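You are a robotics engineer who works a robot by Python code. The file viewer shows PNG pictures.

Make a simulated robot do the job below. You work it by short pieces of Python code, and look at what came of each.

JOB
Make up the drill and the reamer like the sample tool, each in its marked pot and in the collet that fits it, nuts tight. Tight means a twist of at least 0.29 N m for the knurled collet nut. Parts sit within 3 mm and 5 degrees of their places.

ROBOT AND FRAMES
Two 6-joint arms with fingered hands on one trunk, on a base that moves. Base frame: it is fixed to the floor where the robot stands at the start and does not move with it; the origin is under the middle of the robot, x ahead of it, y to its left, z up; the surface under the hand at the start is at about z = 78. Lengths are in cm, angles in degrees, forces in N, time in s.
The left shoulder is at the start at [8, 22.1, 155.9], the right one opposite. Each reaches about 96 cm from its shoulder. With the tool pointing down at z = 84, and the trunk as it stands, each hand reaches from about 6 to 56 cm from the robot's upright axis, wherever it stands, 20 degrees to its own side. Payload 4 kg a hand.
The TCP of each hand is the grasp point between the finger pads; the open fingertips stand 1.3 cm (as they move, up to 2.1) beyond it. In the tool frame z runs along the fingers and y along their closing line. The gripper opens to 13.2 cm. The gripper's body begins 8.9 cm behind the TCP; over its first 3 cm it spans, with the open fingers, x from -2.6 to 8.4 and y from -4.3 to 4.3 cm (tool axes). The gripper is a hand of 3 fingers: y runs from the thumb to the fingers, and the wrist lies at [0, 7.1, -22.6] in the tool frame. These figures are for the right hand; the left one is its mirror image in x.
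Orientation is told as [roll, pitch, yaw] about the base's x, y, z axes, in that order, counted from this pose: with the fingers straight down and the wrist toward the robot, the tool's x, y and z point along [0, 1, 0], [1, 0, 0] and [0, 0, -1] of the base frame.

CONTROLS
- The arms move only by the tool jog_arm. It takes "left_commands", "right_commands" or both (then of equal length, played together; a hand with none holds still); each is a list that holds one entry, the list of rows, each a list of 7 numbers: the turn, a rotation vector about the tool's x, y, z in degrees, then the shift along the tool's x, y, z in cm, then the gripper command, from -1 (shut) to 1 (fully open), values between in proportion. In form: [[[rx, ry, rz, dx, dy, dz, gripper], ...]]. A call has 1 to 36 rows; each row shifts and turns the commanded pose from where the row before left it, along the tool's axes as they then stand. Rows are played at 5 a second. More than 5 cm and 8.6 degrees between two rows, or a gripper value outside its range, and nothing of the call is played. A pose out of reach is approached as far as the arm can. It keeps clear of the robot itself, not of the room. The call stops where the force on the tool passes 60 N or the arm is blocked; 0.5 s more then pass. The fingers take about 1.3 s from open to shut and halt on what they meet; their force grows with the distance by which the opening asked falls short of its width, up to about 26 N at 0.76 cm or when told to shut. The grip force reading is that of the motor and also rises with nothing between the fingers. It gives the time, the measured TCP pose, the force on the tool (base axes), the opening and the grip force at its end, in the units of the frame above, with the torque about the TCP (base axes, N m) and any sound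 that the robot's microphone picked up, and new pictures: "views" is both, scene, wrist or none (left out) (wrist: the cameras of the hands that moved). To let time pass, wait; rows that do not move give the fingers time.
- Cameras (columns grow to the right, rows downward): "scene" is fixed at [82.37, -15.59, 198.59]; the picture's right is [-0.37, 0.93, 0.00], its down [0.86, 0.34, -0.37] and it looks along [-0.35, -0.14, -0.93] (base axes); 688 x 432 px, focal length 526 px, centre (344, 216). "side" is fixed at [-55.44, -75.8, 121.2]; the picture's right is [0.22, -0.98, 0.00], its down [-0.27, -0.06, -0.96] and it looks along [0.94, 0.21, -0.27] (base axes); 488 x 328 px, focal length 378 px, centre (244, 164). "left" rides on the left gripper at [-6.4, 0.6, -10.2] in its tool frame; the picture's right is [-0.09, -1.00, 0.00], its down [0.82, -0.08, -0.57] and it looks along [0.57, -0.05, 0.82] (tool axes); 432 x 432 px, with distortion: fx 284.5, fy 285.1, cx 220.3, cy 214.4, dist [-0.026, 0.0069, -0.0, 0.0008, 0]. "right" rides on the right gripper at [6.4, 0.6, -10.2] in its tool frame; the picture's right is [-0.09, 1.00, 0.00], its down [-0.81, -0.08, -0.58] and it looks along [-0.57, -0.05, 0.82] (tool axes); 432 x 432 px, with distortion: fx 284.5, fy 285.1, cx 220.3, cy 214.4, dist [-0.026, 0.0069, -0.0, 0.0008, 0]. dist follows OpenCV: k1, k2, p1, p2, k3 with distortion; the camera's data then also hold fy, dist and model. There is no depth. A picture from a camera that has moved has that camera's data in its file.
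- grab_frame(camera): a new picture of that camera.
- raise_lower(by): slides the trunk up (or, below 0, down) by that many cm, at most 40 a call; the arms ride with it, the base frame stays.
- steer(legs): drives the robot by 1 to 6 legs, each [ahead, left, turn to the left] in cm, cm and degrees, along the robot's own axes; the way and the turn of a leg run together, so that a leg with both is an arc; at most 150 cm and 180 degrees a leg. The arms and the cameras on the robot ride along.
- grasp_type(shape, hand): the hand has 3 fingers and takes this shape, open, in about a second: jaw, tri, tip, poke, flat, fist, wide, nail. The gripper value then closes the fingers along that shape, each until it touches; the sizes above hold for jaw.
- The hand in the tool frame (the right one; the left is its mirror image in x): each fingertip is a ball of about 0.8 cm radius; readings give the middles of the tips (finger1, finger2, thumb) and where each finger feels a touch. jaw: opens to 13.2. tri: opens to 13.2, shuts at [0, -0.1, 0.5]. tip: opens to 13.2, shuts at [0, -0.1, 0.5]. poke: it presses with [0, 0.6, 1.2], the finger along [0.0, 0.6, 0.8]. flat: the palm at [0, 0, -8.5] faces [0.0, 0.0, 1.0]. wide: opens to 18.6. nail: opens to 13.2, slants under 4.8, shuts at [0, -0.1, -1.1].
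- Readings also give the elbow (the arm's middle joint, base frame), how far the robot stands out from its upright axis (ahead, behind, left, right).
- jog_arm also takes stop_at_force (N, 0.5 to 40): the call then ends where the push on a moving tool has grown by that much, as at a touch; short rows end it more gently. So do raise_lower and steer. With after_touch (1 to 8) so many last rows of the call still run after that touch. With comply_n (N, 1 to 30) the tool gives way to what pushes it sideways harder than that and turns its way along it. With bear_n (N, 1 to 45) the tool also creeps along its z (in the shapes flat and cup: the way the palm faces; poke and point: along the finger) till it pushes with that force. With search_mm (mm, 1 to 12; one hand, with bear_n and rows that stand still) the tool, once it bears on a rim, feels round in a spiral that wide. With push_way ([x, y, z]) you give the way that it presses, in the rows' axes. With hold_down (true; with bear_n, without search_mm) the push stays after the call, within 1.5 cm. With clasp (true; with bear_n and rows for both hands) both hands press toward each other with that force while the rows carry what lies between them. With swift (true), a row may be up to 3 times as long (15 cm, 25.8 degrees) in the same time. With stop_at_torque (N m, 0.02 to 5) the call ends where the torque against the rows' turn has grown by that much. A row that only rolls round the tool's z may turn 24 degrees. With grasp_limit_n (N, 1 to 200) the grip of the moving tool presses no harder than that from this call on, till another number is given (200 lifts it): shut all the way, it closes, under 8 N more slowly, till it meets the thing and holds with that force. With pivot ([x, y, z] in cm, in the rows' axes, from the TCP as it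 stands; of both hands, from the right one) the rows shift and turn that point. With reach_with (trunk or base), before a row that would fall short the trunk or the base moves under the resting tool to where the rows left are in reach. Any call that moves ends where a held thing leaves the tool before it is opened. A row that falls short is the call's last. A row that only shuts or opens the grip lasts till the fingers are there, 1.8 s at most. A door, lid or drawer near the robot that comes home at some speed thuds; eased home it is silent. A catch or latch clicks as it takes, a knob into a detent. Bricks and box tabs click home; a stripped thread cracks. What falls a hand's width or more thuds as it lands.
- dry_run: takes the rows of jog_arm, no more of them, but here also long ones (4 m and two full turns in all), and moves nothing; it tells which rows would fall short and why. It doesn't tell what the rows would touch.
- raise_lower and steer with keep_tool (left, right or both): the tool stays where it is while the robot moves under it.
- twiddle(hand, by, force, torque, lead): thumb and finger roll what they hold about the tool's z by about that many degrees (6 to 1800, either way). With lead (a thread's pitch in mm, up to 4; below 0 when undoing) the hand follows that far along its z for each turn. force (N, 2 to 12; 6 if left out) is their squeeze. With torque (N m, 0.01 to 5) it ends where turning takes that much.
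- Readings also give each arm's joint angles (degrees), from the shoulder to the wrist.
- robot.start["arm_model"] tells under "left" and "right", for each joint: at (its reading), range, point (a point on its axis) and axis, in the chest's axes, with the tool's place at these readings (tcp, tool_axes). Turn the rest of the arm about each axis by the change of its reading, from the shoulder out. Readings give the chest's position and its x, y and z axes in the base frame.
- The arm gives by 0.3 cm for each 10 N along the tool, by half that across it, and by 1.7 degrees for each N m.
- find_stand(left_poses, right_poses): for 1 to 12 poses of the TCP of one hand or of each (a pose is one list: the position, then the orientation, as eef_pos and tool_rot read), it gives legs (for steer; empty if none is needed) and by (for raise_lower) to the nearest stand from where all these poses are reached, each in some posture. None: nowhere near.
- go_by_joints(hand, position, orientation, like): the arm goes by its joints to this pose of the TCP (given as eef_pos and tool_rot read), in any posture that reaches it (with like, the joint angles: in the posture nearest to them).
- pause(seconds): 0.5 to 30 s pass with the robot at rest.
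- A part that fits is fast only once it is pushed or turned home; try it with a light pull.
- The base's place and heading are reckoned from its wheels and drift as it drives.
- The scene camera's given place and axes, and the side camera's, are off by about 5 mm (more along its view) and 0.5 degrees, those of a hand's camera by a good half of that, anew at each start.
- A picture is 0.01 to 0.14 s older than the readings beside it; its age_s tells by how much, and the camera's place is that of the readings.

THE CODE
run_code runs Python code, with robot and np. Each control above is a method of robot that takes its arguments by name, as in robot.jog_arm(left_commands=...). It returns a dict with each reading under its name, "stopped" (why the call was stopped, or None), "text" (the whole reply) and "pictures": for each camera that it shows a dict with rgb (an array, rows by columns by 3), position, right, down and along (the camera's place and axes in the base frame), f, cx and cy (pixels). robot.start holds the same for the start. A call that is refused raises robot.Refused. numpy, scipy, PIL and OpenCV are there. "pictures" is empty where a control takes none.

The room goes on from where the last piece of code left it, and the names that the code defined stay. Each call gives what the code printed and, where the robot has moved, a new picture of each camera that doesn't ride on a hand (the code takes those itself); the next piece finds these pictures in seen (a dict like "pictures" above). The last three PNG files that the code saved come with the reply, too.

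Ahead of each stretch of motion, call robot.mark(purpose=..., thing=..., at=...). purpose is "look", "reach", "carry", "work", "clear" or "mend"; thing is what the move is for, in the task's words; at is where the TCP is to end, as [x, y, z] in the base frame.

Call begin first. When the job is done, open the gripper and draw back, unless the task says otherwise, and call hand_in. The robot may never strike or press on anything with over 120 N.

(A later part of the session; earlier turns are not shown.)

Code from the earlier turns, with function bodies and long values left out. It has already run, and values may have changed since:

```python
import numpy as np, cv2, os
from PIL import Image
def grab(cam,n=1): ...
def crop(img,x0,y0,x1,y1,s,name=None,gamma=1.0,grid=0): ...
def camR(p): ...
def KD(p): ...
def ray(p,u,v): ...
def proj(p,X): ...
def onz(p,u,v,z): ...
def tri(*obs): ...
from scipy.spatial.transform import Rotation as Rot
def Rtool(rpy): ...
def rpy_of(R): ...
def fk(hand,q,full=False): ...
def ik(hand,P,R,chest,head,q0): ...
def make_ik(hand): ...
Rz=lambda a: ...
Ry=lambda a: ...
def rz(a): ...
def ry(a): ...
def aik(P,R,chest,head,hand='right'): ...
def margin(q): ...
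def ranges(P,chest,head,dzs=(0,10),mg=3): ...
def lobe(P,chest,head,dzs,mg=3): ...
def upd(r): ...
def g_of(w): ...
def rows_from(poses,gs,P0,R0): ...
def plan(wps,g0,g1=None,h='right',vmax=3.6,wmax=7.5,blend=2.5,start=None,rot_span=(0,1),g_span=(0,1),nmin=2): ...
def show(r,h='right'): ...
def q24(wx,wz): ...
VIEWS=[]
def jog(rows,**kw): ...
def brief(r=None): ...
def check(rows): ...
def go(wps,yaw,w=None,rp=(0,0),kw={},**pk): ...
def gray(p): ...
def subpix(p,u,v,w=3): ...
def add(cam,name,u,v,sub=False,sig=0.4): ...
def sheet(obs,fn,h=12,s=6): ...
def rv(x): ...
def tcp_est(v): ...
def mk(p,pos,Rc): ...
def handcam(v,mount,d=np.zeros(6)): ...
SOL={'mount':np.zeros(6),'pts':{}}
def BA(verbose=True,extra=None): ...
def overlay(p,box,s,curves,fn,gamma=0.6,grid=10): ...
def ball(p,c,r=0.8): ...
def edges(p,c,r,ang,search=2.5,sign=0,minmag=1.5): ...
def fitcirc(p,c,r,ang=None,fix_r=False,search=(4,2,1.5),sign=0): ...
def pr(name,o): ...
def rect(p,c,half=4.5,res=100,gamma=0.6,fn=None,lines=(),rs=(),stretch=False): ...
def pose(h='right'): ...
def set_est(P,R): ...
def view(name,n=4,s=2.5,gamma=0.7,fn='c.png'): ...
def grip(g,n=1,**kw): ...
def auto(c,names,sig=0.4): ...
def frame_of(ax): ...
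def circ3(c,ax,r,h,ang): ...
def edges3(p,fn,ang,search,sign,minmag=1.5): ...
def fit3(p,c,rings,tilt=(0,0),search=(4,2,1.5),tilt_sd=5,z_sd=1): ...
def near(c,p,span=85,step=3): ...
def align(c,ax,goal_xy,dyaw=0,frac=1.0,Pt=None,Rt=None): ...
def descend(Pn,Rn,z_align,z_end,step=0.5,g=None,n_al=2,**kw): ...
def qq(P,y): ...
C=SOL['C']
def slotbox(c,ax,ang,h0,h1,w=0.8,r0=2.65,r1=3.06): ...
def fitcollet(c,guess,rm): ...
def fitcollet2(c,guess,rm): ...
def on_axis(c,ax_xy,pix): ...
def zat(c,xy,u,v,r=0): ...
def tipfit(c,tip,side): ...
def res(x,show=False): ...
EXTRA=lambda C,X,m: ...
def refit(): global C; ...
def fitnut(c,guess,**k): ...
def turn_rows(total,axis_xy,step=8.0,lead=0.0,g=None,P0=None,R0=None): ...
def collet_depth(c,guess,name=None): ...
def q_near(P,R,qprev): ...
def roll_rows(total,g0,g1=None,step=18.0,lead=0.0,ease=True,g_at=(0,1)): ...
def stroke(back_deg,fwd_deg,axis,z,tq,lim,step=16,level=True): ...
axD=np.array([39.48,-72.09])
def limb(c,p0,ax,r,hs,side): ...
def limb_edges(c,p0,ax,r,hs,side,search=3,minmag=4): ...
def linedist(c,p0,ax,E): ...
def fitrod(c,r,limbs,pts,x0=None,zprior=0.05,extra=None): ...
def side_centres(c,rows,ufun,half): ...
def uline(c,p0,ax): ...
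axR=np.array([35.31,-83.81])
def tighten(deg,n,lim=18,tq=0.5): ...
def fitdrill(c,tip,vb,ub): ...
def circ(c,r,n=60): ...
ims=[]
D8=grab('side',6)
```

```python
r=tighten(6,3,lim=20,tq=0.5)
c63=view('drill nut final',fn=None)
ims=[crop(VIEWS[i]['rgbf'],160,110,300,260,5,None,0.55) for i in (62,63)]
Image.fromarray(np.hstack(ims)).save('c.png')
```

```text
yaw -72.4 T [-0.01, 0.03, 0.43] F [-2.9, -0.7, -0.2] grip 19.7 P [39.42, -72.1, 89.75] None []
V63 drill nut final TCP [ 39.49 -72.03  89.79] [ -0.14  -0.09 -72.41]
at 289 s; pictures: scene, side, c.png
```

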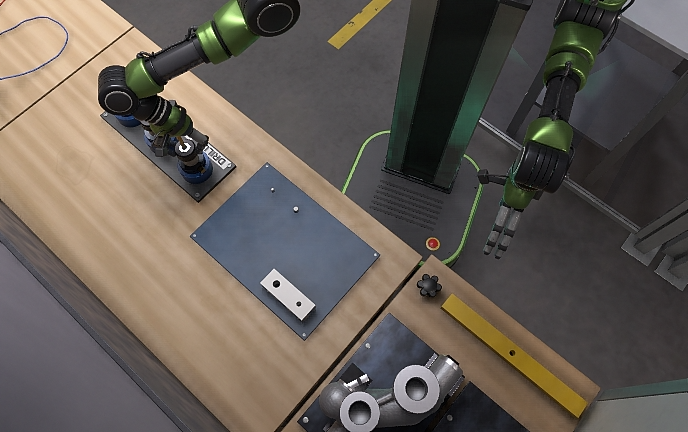

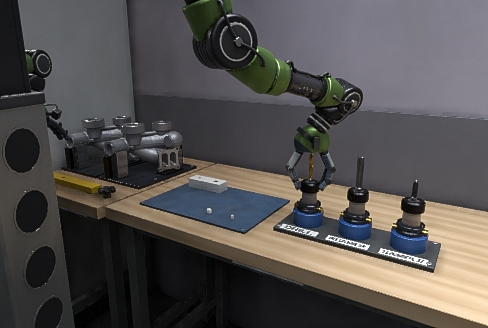

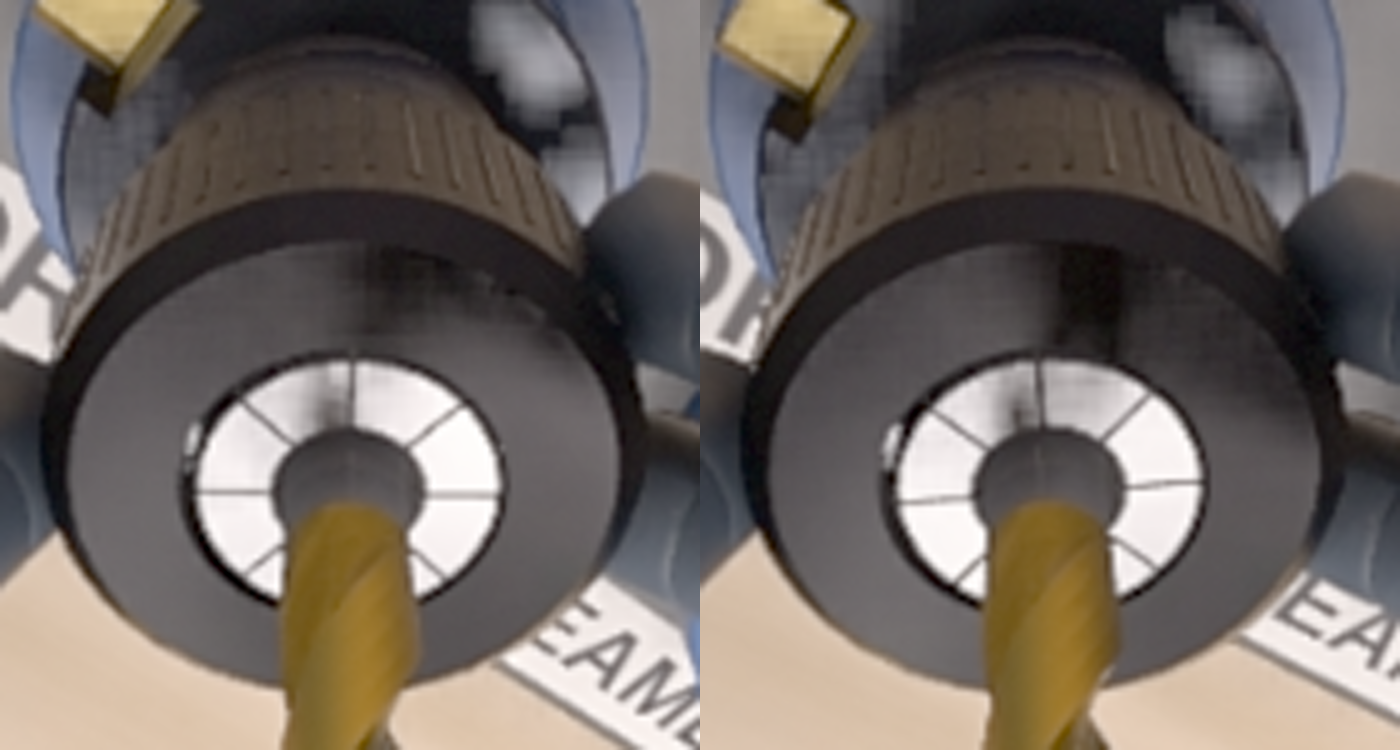

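```python
P,R=pose(); y=rpy_of(R)[2]
def out_rows(dy_up,end,yend):
    poses=[];gs=[]
    zs=[90.6,92.2,94.4,96.8,99.0,100.8]
    for i,z in enumerate(zs):
        poses.append((np.array([axD[0],axD[1],z]),Rtool([0,0,y+dy_up*(i+1)/len(zs)]))); gs.append(g_of(6.6)+(1-g_of(6.6))*(i+1)/9)
    a=np.array([axD[0],axD[1],100.8]); e=np.array(end,float); ctl=np.array([a[0],a[1],e[2]])
    ss=[0.2,0.4,0.58,0.74,0.87,0.96,1.0]
    for i,s in enumerate(ss):
        p=(1-s)**2*a+2*s*(1-s)*ctl+s*s*e
        poses.append((p,Rtool([0,0,y+dy_up+(yend-y-dy_up)*s]))); gs.append(min(1,gs[-1]+0.12))
    return [[0,0,0,0,0,0,g_of(6.6)]]+rows_from(poses,gs,P,R)
for dy_up,end,yend in ((0,(29,-66,104),y),(-15,(29,-66,104),y-15),(-25,(28,-65,104),y-25),(0,(28,-62,103),y)):
    rows=out_rows(dy_up,end,yend); print(dy_up,end,check(rows))
```

```text
right hand would fall short: row 3, 4, 5, 6, 7, 8, 9, 10, 11, 12, 13, 14 (row 3: joint 5 at its end (1 is at the shoulder); short by 1.0 cm and 0.0 degrees; no clear posture reaches the last pose from here; it does with the base 0.0 cm ahead and -30.0 to the left; it does with the tool turned by [-29.0, -9.0, 0.0] degrees about the base axes; with reach_with the robot looks for a place from which the rows are in reach)
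right fingertips at the last pose, as now bent (base frame): [[31.0, -68.3, 103.6], [28.7, -68.9, 103.6], [28.1, -63.0, 103.7]]
0 (29, -66, 104) False
right hand would fall short: row 3, 4, 5, 6, 7, 8, 9, 10, 11, 12, 13, 14 (row 3: joint 5 at its end (1 is at the shoulder); short by 0.5 cm and 1.0 degrees; no clear posture reaches the last pose from here; it does with the base -30.0 cm ahead and 0.0 to the left; it does with the tool turned by [-20.0, -22.0, 0.0] degrees about the base axes; with reach_with the robot looks for a place from which the rows are in reach)
right fingertips at the last pose, as now bent (base frame): [[30.3, -68.7, 103.6], [27.9, -68.7, 103.6], [28.9, -62.9, 103.7]]
-15 (29, -66, 104) False
right hand would fall short: row 4, 5, 6, 7, 8, 9, 10, 11, 12, 13, 14 (row 4: joint 5 at its end (1 is at the shoulder); short by 2.0 cm and 4.0 degrees; no clear posture reaches the last pose from here; it does with the base -14.1 cm ahead and -14.1 to the left; it does with the tool turned by [-24.0, -18.0, 0.0] degrees about the base axes; with reach_with the robot looks for a place from which the rows are in reach)
right fingertips at the last pose, as now bent (base frame): [[28.8, -67.9, 103.6], [26.4, -67.5, 103.6], [28.4, -61.9, 103.7]]
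-25 (28, -65, 104) False
right hand would fall short: row 3, 4, 5, 6, 7, 8, 9, 10, 11, 12, 13, 14 (row 3: joint 5 at its end (1 is at the shoulder); short by 1.0 cm and 0.0 degrees; no clear posture reaches the last pose from here; it does with the base -21.2 cm ahead and -21.2 to the left; it does with the tool turned by [-14.0, -26.0, 0.0] degrees about the base axes; with reach_with the robot looks for a place from which the rows are in reach)
right fingertips at the last pose, as now bent (base frame): [[30.0, -64.3, 102.6], [27.7, -64.9, 102.6], [27.2, -59.0, 102.7]]
0 (28, -62, 103) False
at 289 s; pictures: scene, side
```

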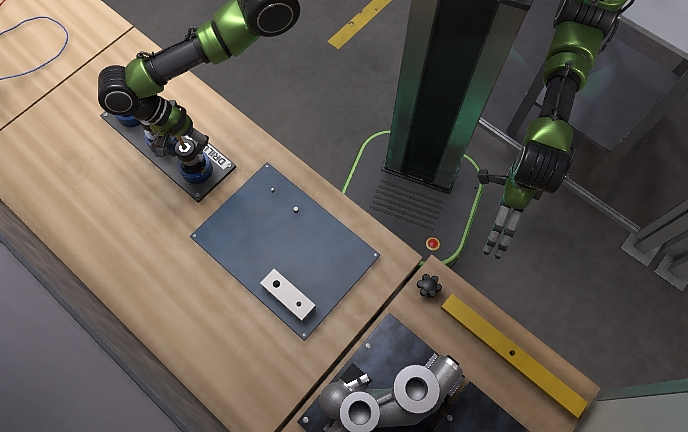

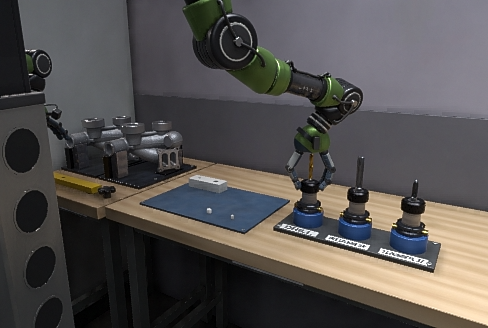

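```python
def out_rows2(zy,end,rend,ss=(0.2,0.4,0.58,0.74,0.87,0.96,1.0)):
    rows=[[0,0,0,0,0,0,g_of(6.6)]]; z0,y0=P[2],y; g=g_of(6.6)
    for z,yy in zy:
        g=min(1,g+0.08); rows.append([0,0,y0-yy,0,0,-(z-z0),g]); z0,y0=z,yy
    R1=R@rz(y-y0); P1=P-R[:,2]*(z0-P[2])
    e=np.array(end,float); ctl=np.array([P1[0],P1[1],e[2]]); Re=Rtool(rend); rv=Rot.from_matrix(R1.T@Re).as_rotvec()
    poses=[];gs=[]
    for s in ss:
        poses.append(((1-s)**2*P1+2*s*(1-s)*ctl+s*s*e,R1@Rot.from_rotvec(rv*s).as_matrix())); g=min(1,g+0.1); gs.append(g)
    print('top',P1,rpy_of(R1))
    return rows+rows_from(poses,gs,P1,R1)
zy=[(90.1,-82),(91.0,-98),(92.6,-114),(94.8,-128),(97.3,-139),(99.6,-146),(101.0,-150)]
for end,rend in (((29,-66,103),(0,0,-150)),((30,-62,103),(0,0,-160)),((29,-66,103),(-10,-10,-150)),((28,-70,103),(0,0,-165))):
    rows=out_rows2(zy,end,rend)
    try: print(end,rend,check(rows))
    except Exception as e: print(e)
```

```text
top [ 39.51 -72.01 101.  ] [   0.06   -0.16 -150.  ]
(29, -66, 103) (0, 0, -150) True
top [ 39.51 -72.01 101.  ] [   0.06   -0.16 -150.  ]
(30, -62, 103) (0, 0, -160) True
top [ 39.51 -72.01 101.  ] [   0.06   -0.16 -150.  ]
(29, -66, 103) (-10, -10, -150) True
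top [ 39.51 -72.01 101.  ] [   0.06   -0.16 -150.  ]
(28, -70, 103) (0, 0, -165) True
at 289 s; pictures: scene, side
```

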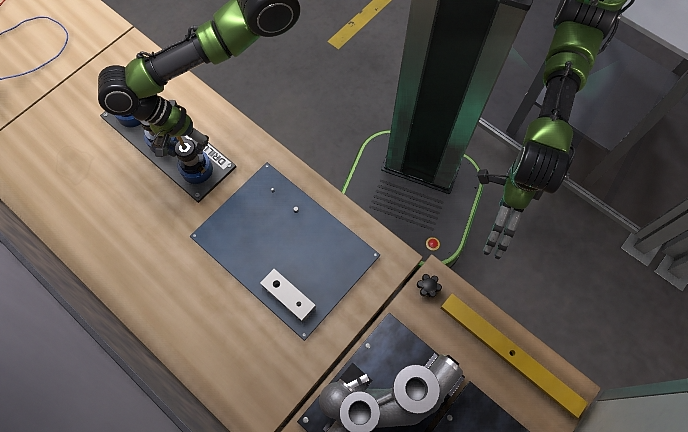

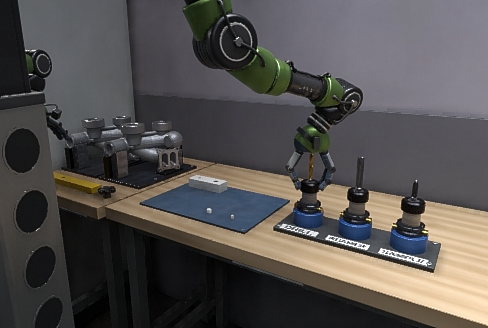

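```python
rows=out_rows2(zy,(30,-62,103),(0,0,-160)); assert check(rows)
robot.mark(purpose='clear',thing="let go of the drill's nut and draw back",at=[30.0,-62.0,103.0])
r=jog(rows); brief(r)
c64=view('drawn back')
D9=grab('side',8); S9=grab('scene',8)
crop(D9['rgbf'],270,135,445,275,7,'d.png',0.6,10)
crop(S9['rgbf'],85,55,255,210,7,'e.png',0.6,10)
```

```text
top [ 39.51 -72.01 101.  ] [   0.06   -0.16 -150.  ]
Traceback (most recent call last):
  File "code99", line 4, in <module>
    r=jog(rows); brief(r)
  File "code12", line 5, in jog
    r=upd(robot.jog_arm(right_commands=[rows],**kw)); G['g']=rows[-1][6]; return r
          ~~~~~~~~~~~~~^^^^^^^^^^^^^^^^^^^^^^^^^^^^
Refused: row 2 steps farther than a row can; nothing moved
at 289 s; pictures: scene, side
```

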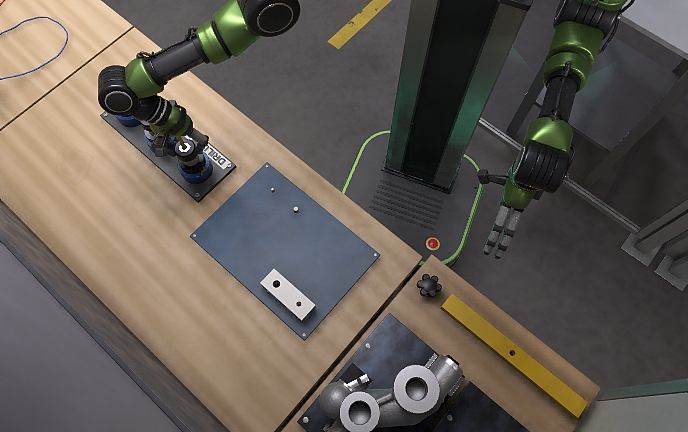

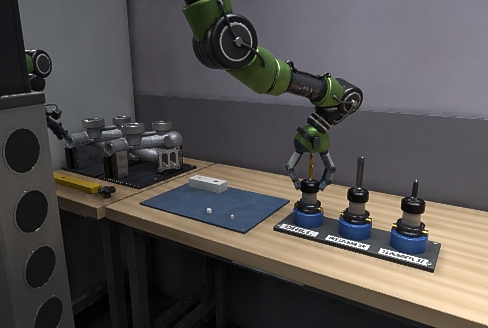

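```python
zy=[(89.95,-79),(90.3,-87),(90.8,-95),(91.5,-103),(92.4,-111),(93.6,-119),(95.1,-127),(96.9,-135),(99.0,-143),(101.0,-149)]
rows=out_rows2(zy,(30,-62,103),(0,0,-160)); assert check(rows)
print(np.round(rows,2))
robot.mark(purpose='clear',thing="let go of the drill's nut and draw back",at=[30.0,-62.0,103.0])
r=jog(rows); brief(r)
c64=view('drawn back')
D9=grab('side',8); S9=grab('scene',8)
crop(D9['rgbf'],270,135,445,275,7,'d.png',0.6,10)
crop(S9['rgbf'],85,55,255,210,7,'e.png',0.6,10);
```

```text
top [ 39.51 -72.01 101.  ] [   0.06   -0.16 -149.  ]
[[ 0.    0.    0.    0.    0.    0.    0.  ]
 [ 0.    0.    6.59  0.    0.   -0.16  0.08]
 [ 0.    0.    8.    0.    0.   -0.35  0.16]
 [ 0.    0.    8.    0.    0.   -0.5   0.24]
 [ 0.    0.    8.    0.    0.   -0.7   0.32]
 [ 0.    0.    8.    0.    0.   -0.9   0.4 ]
 [ 0.    0.    8.    0.    0.   -1.2   0.48]
 [ 0.    0.    8.    0.    0.   -1.5   0.56]
 [ 0.    0.    8.    0.    0.   -1.8   0.64]
 [ 0.    0.    8.    0.    0.   -2.1   0.72]
 [ 0.    0.    6.    0.    0.   -2.    0.8 ]
 [ 0.03 -0.01  2.2  -0.54  0.12 -0.72  0.9 ]
 [ 0.03 -0.01  2.2  -1.6   0.42 -0.56  1.  ]
 [ 0.03 -0.01  1.98 -2.33  0.71 -0.37  1.  ]
 [ 0.02 -0.01  1.76 -2.76  0.95 -0.22  1.  ]
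 [ 0.02 -0.01  1.43 -2.7   1.02 -0.1   1.  ]
 [ 0.01 -0.01  0.99 -2.11  0.86 -0.03  1.  ]
 [ 0.01 -0.    0.44 -1.    0.42 -0.    1.  ]]
t 294.0 stop None P [30.12, -61.87, 103.05] rot [-0.1, -0.1, -160.6] F [0.5, -0.2, -0.5] T [0.0, -0.03, -0.02] open 13.17 grip 0.0
   tips [[1.22, 7.46, 0.61], [-1.21, 7.36, 0.46], [-0.03, -7.53, 0.43]] q [55.1, -19.2, 0.0, 122.0, 38.2, -90.3, 110.0] chest [1.06, -21.27, 158.58]
    right joints allow a turn about the tool's z of : [40.0, -30.0]
V64 drawn back TCP [ 30.14 -61.82 103.04] [  -0.07   -0.11 -160.62]
at 294 s; pictures: scene, side, c.png, d.png, e.png
```

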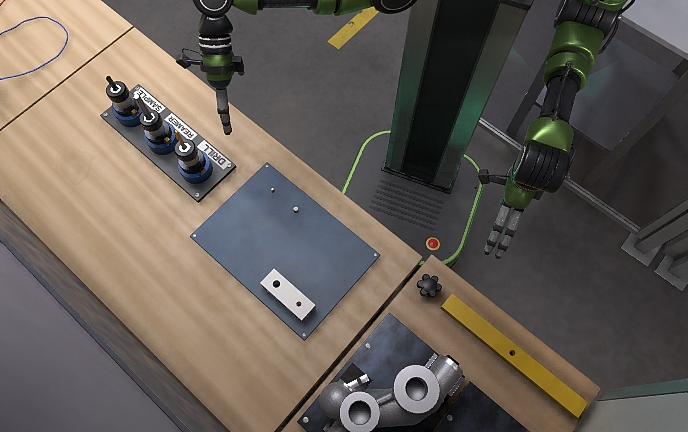

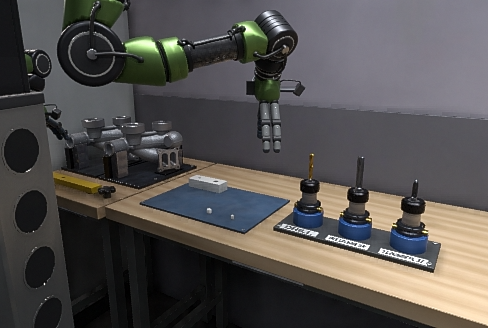

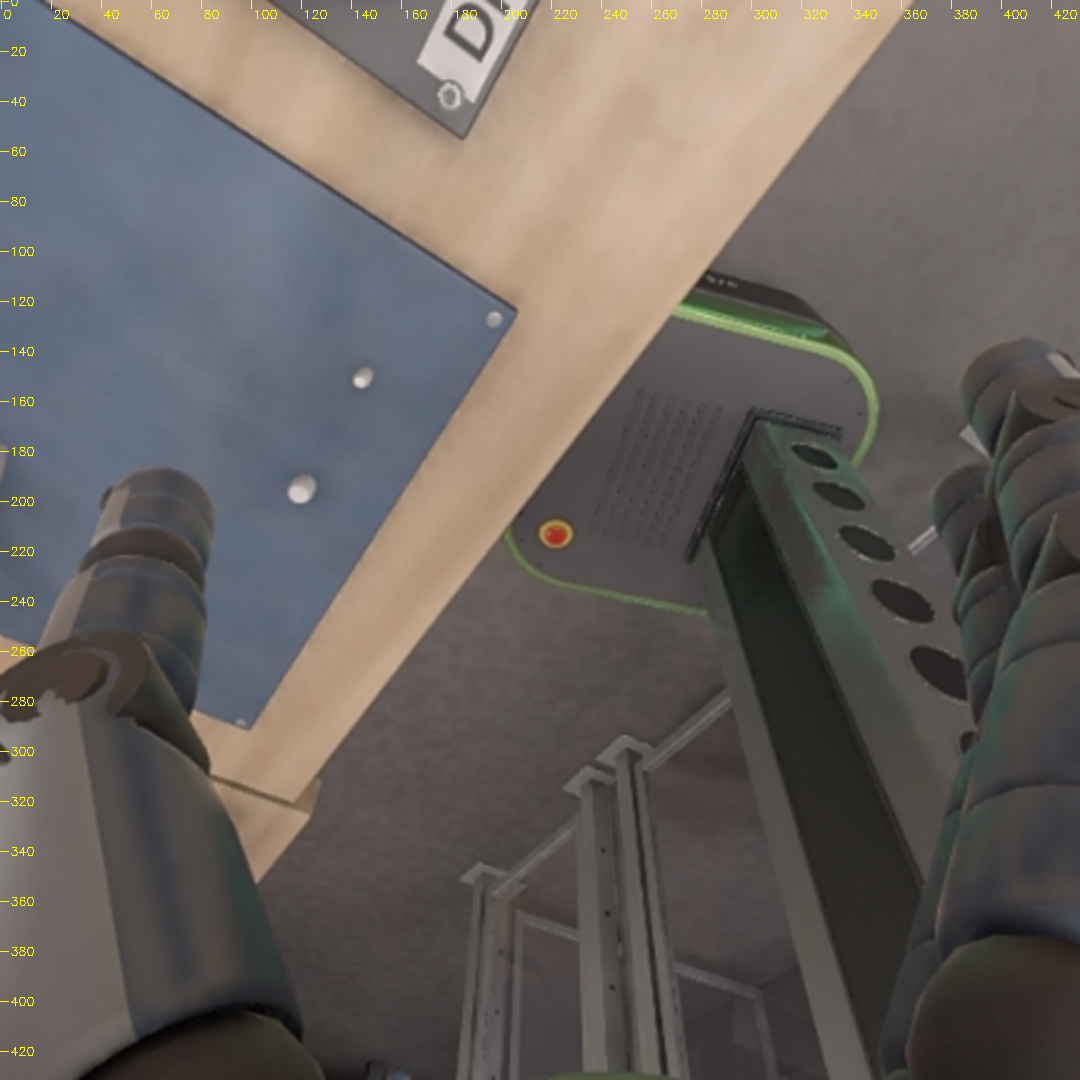

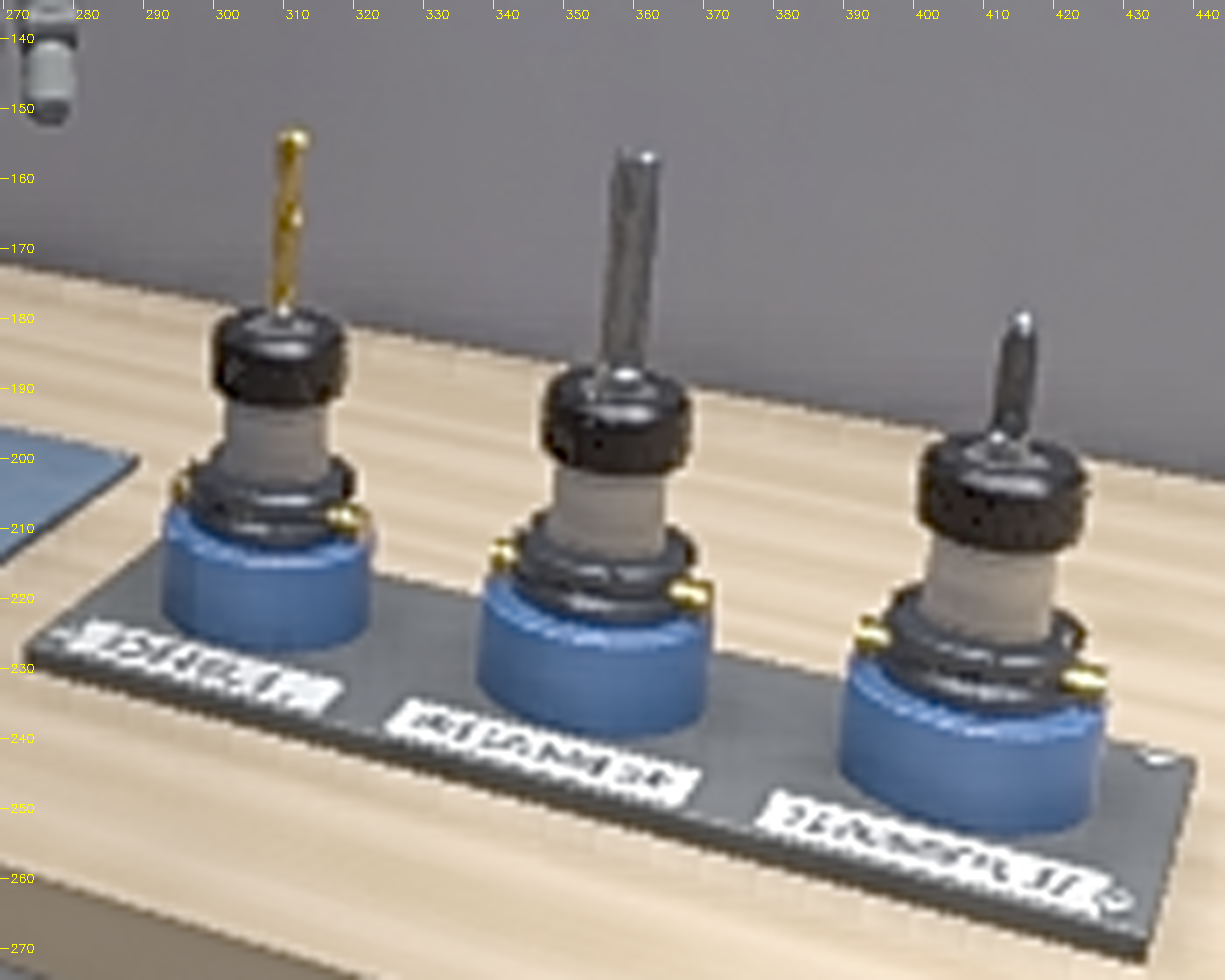

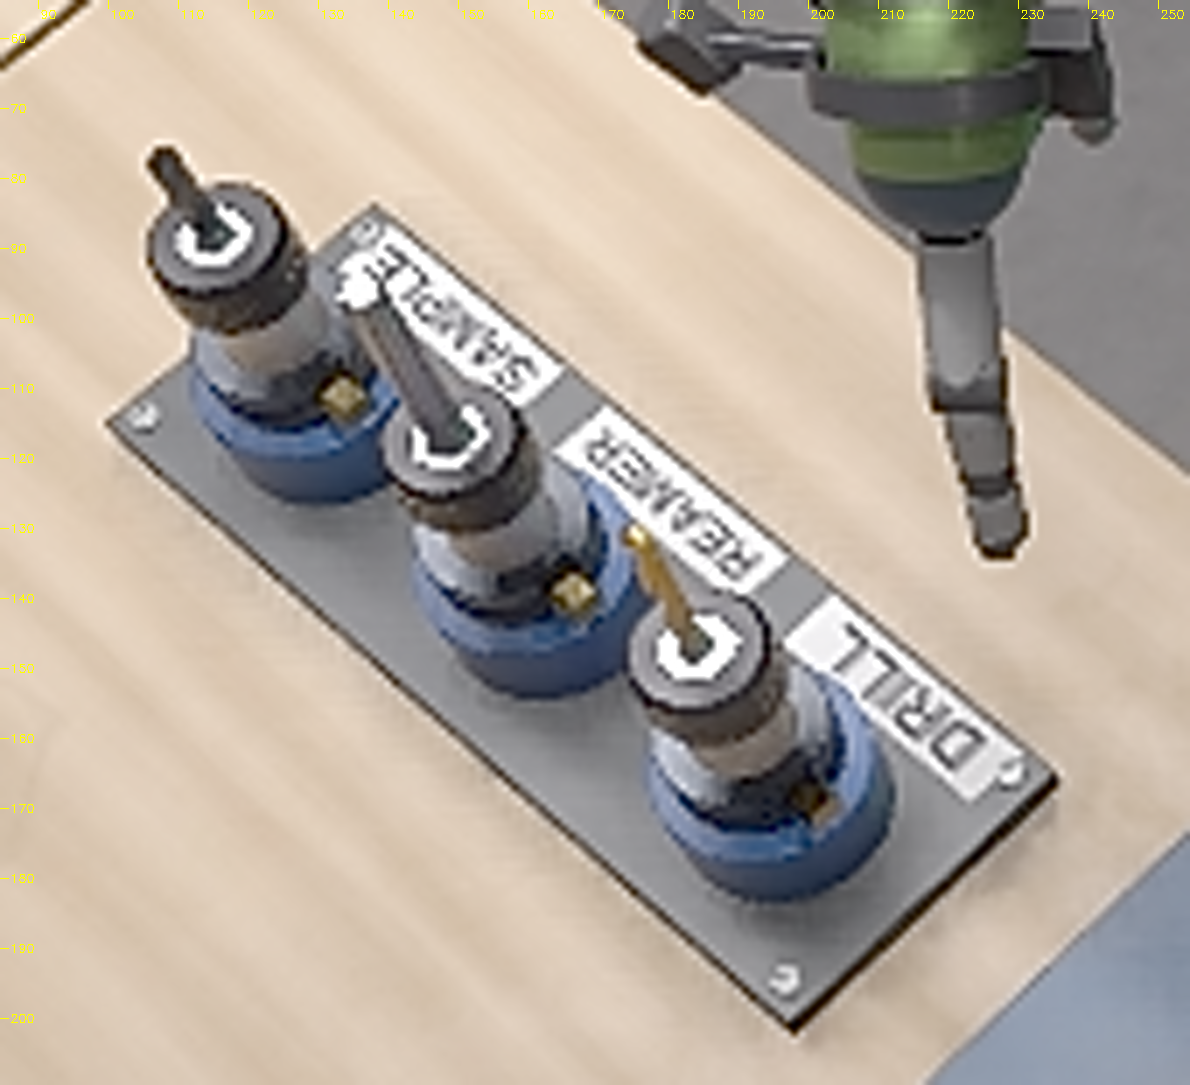

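```python
print(type(C), list(C.keys())[:8] if hasattr(C,'keys') else '')
cs=dict(C['side']); cs['rgbf']=D9['rgbf']
axS=2*np.array(axR[:2])-np.array(axD[:2])
cur=[]
for a in (axD,axR,axS):
    cur.append(np.vstack([circ([a[0],a[1],90.75-0.28],2.5,40),circ([a[0],a[1],90.75-2.3],2.5,40)]))
cur.append(np.array([[axD[0],axD[1],98.1],[axR[0],axR[1],99.2]]))
overlay(cs,(285,145,435,235),9,cur,'c.png')
# lower edge of each nut, as a height
for nm,a in (('drill',axD),('reamer',axR),('sample',axS)):
    a=np.array(a[:2]); d=np.array(cs['position'][:2])-a; d/=np.linalg.norm(d); t=np.array([-d[1],d[0]])
    zs=np.arange(87.0,90.0,0.02); prof=0
    from scipy.ndimage import map_coordinates
    g=D9['rgbf'].mean(2)
    for an in np.radians([-20,-10,0,10,20]):
        q=a+2.4*(np.cos(an)*d+np.sin(an)*t)
        uv=proj(cs,np.c_[np.full(len(zs),q[0]),np.full(len(zs),q[1]),zs]); prof=prof+map_coordinates(g,[uv[:,1],uv[:,0]],order=3)
    k=np.argmin(np.gradient(prof)); print(nm,'nut lower edge z',round(zs[k],2))
s0=robot.start['pictures']['scene']['rgb']; 
Image.fromarray(np.vstack([cv2.resize(np.asarray(s0,np.uint8),None,fx=1.5,fy=1.5),cv2.resize(np.clip(S9['rgbf'],0,255).astype(np.uint8),None,fx=1.5,fy=1.5)])).save('d.png')
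```

```text
<class 'dict'> ['S', 'D', 'R0', 'V0', 'V1', 'V2', 'V3', 'V5']
Traceback (most recent call last):
  File "code101", line 3, in <module>
    cs=dict(C['side']); cs['rgbf']=D9['rgbf']
            ~^^^^^^^^
KeyError: 'side'
at 294 s; pictures: none, as the robot has not moved
```

```python
from scipy.ndimage import map_coordinates
cs=dict(C['D']); cs['rgbf']=D9['rgbf']
axS=2*np.array(axR[:2])-np.array(axD[:2])
cur=[]
for a in (axD,axR,axS):
    cur.append(np.vstack([circ([a[0],a[1],90.75-0.28],2.5,40),circ([a[0],a[1],90.75-2.3],2.5,40)]))
cur.append(np.array([[axD[0],axD[1],98.1],[axR[0],axR[1],99.2]]))
overlay(cs,(285,145,435,235),9,cur,'c.png')
g=D9['rgbf'].mean(2)
for nm,a in (('drill',axD),('reamer',axR),('sample',axS)):
    a=np.array(a[:2]); d=np.array([-55.44,-75.8])-a; d/=np.linalg.norm(d); t=np.array([-d[1],d[0]])
    zs=np.arange(87.0,90.0,0.02); prof=0
    for an in np.radians([-20,-10,0,10,20]):
        q=a+2.4*(np.cos(an)*d+np.sin(an)*t)
        uv=proj(cs,np.c_[np.full(len(zs),q[0]),np.full(len(zs),q[1]),zs]); prof=prof+map_coordinates(g,[uv[:,1],uv[:,0]],order=3)
    k=np.argmin(np.gradient(prof)); print(nm,'nut lower edge z',round(zs[k],2))
s0=robot.start['pictures']['scene']['rgb']
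Image.fromarray(np.vstack([cv2.resize(np.asarray(s0,np.uint8),None,fx=1.5,fy=1.5),cv2.resize(np.clip(S9['rgbf'],0,255).astype(np.uint8),None,fx=1.5,fy=1.5)])).save('d.png')
```

```text
drill nut lower edge z 88.2
reamer nut lower edge z 88.26
sample nut lower edge z 88.28
at 294 s; pictures: c.png, d.png
```

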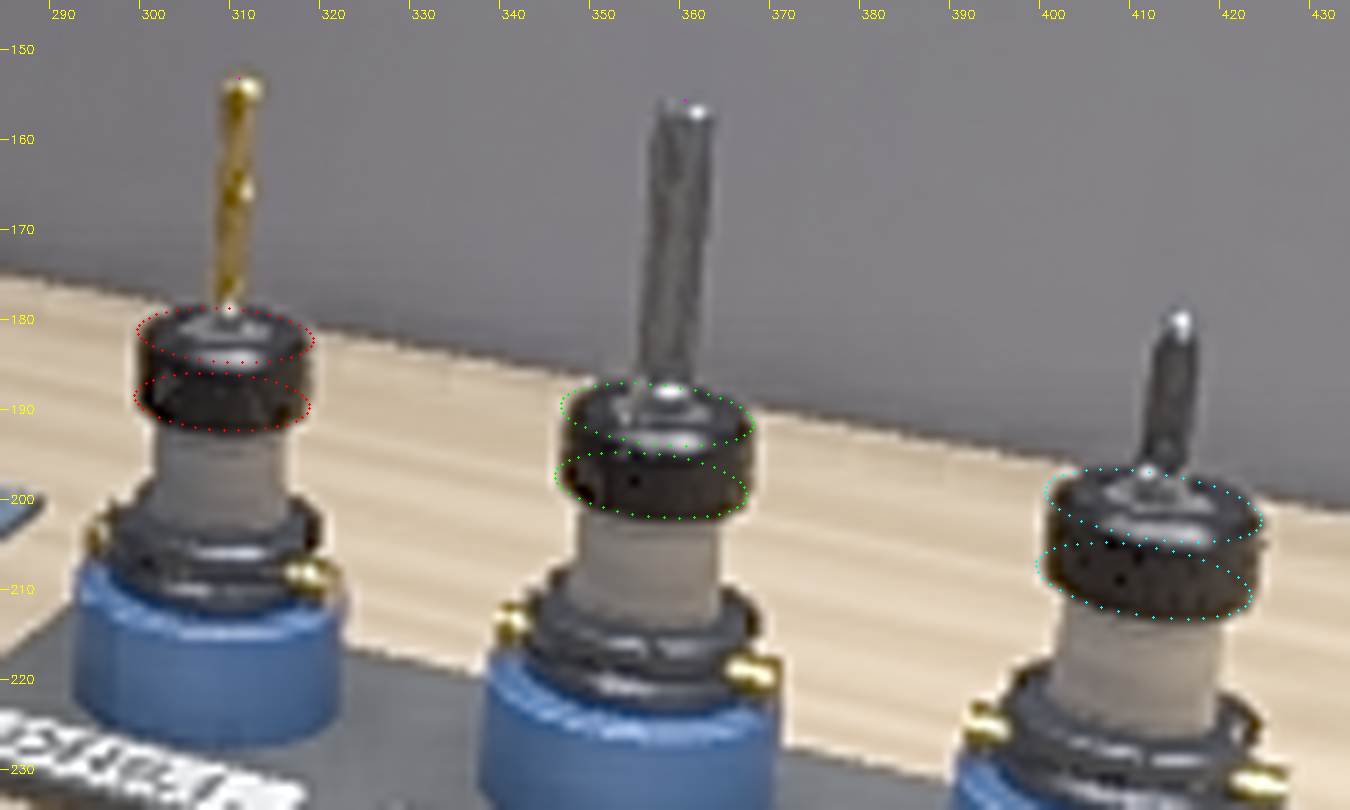

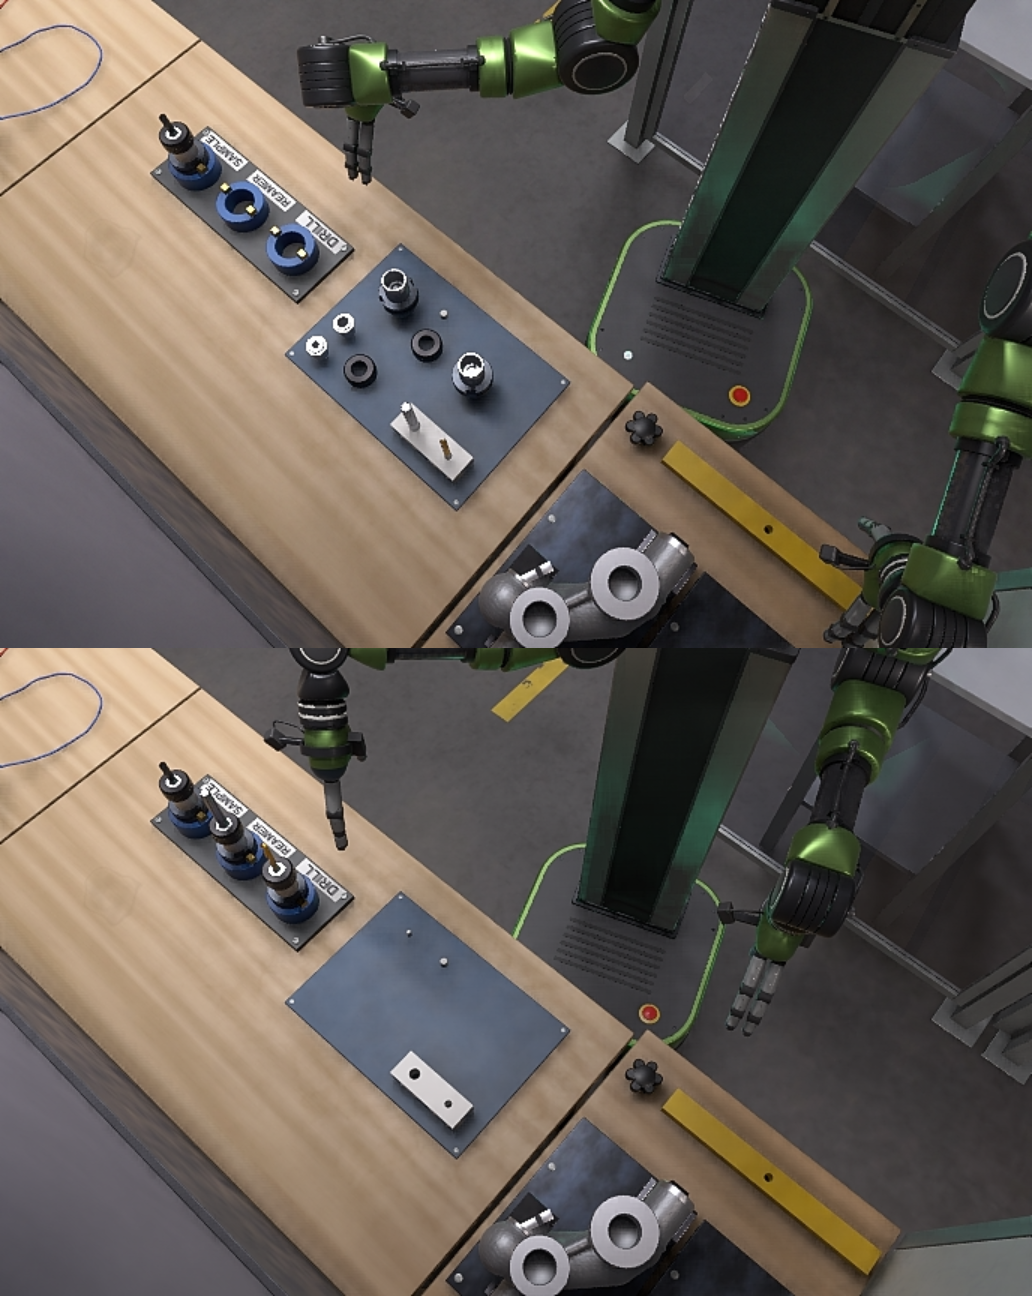

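Request:
hand_in()

```text
Handed in.
```

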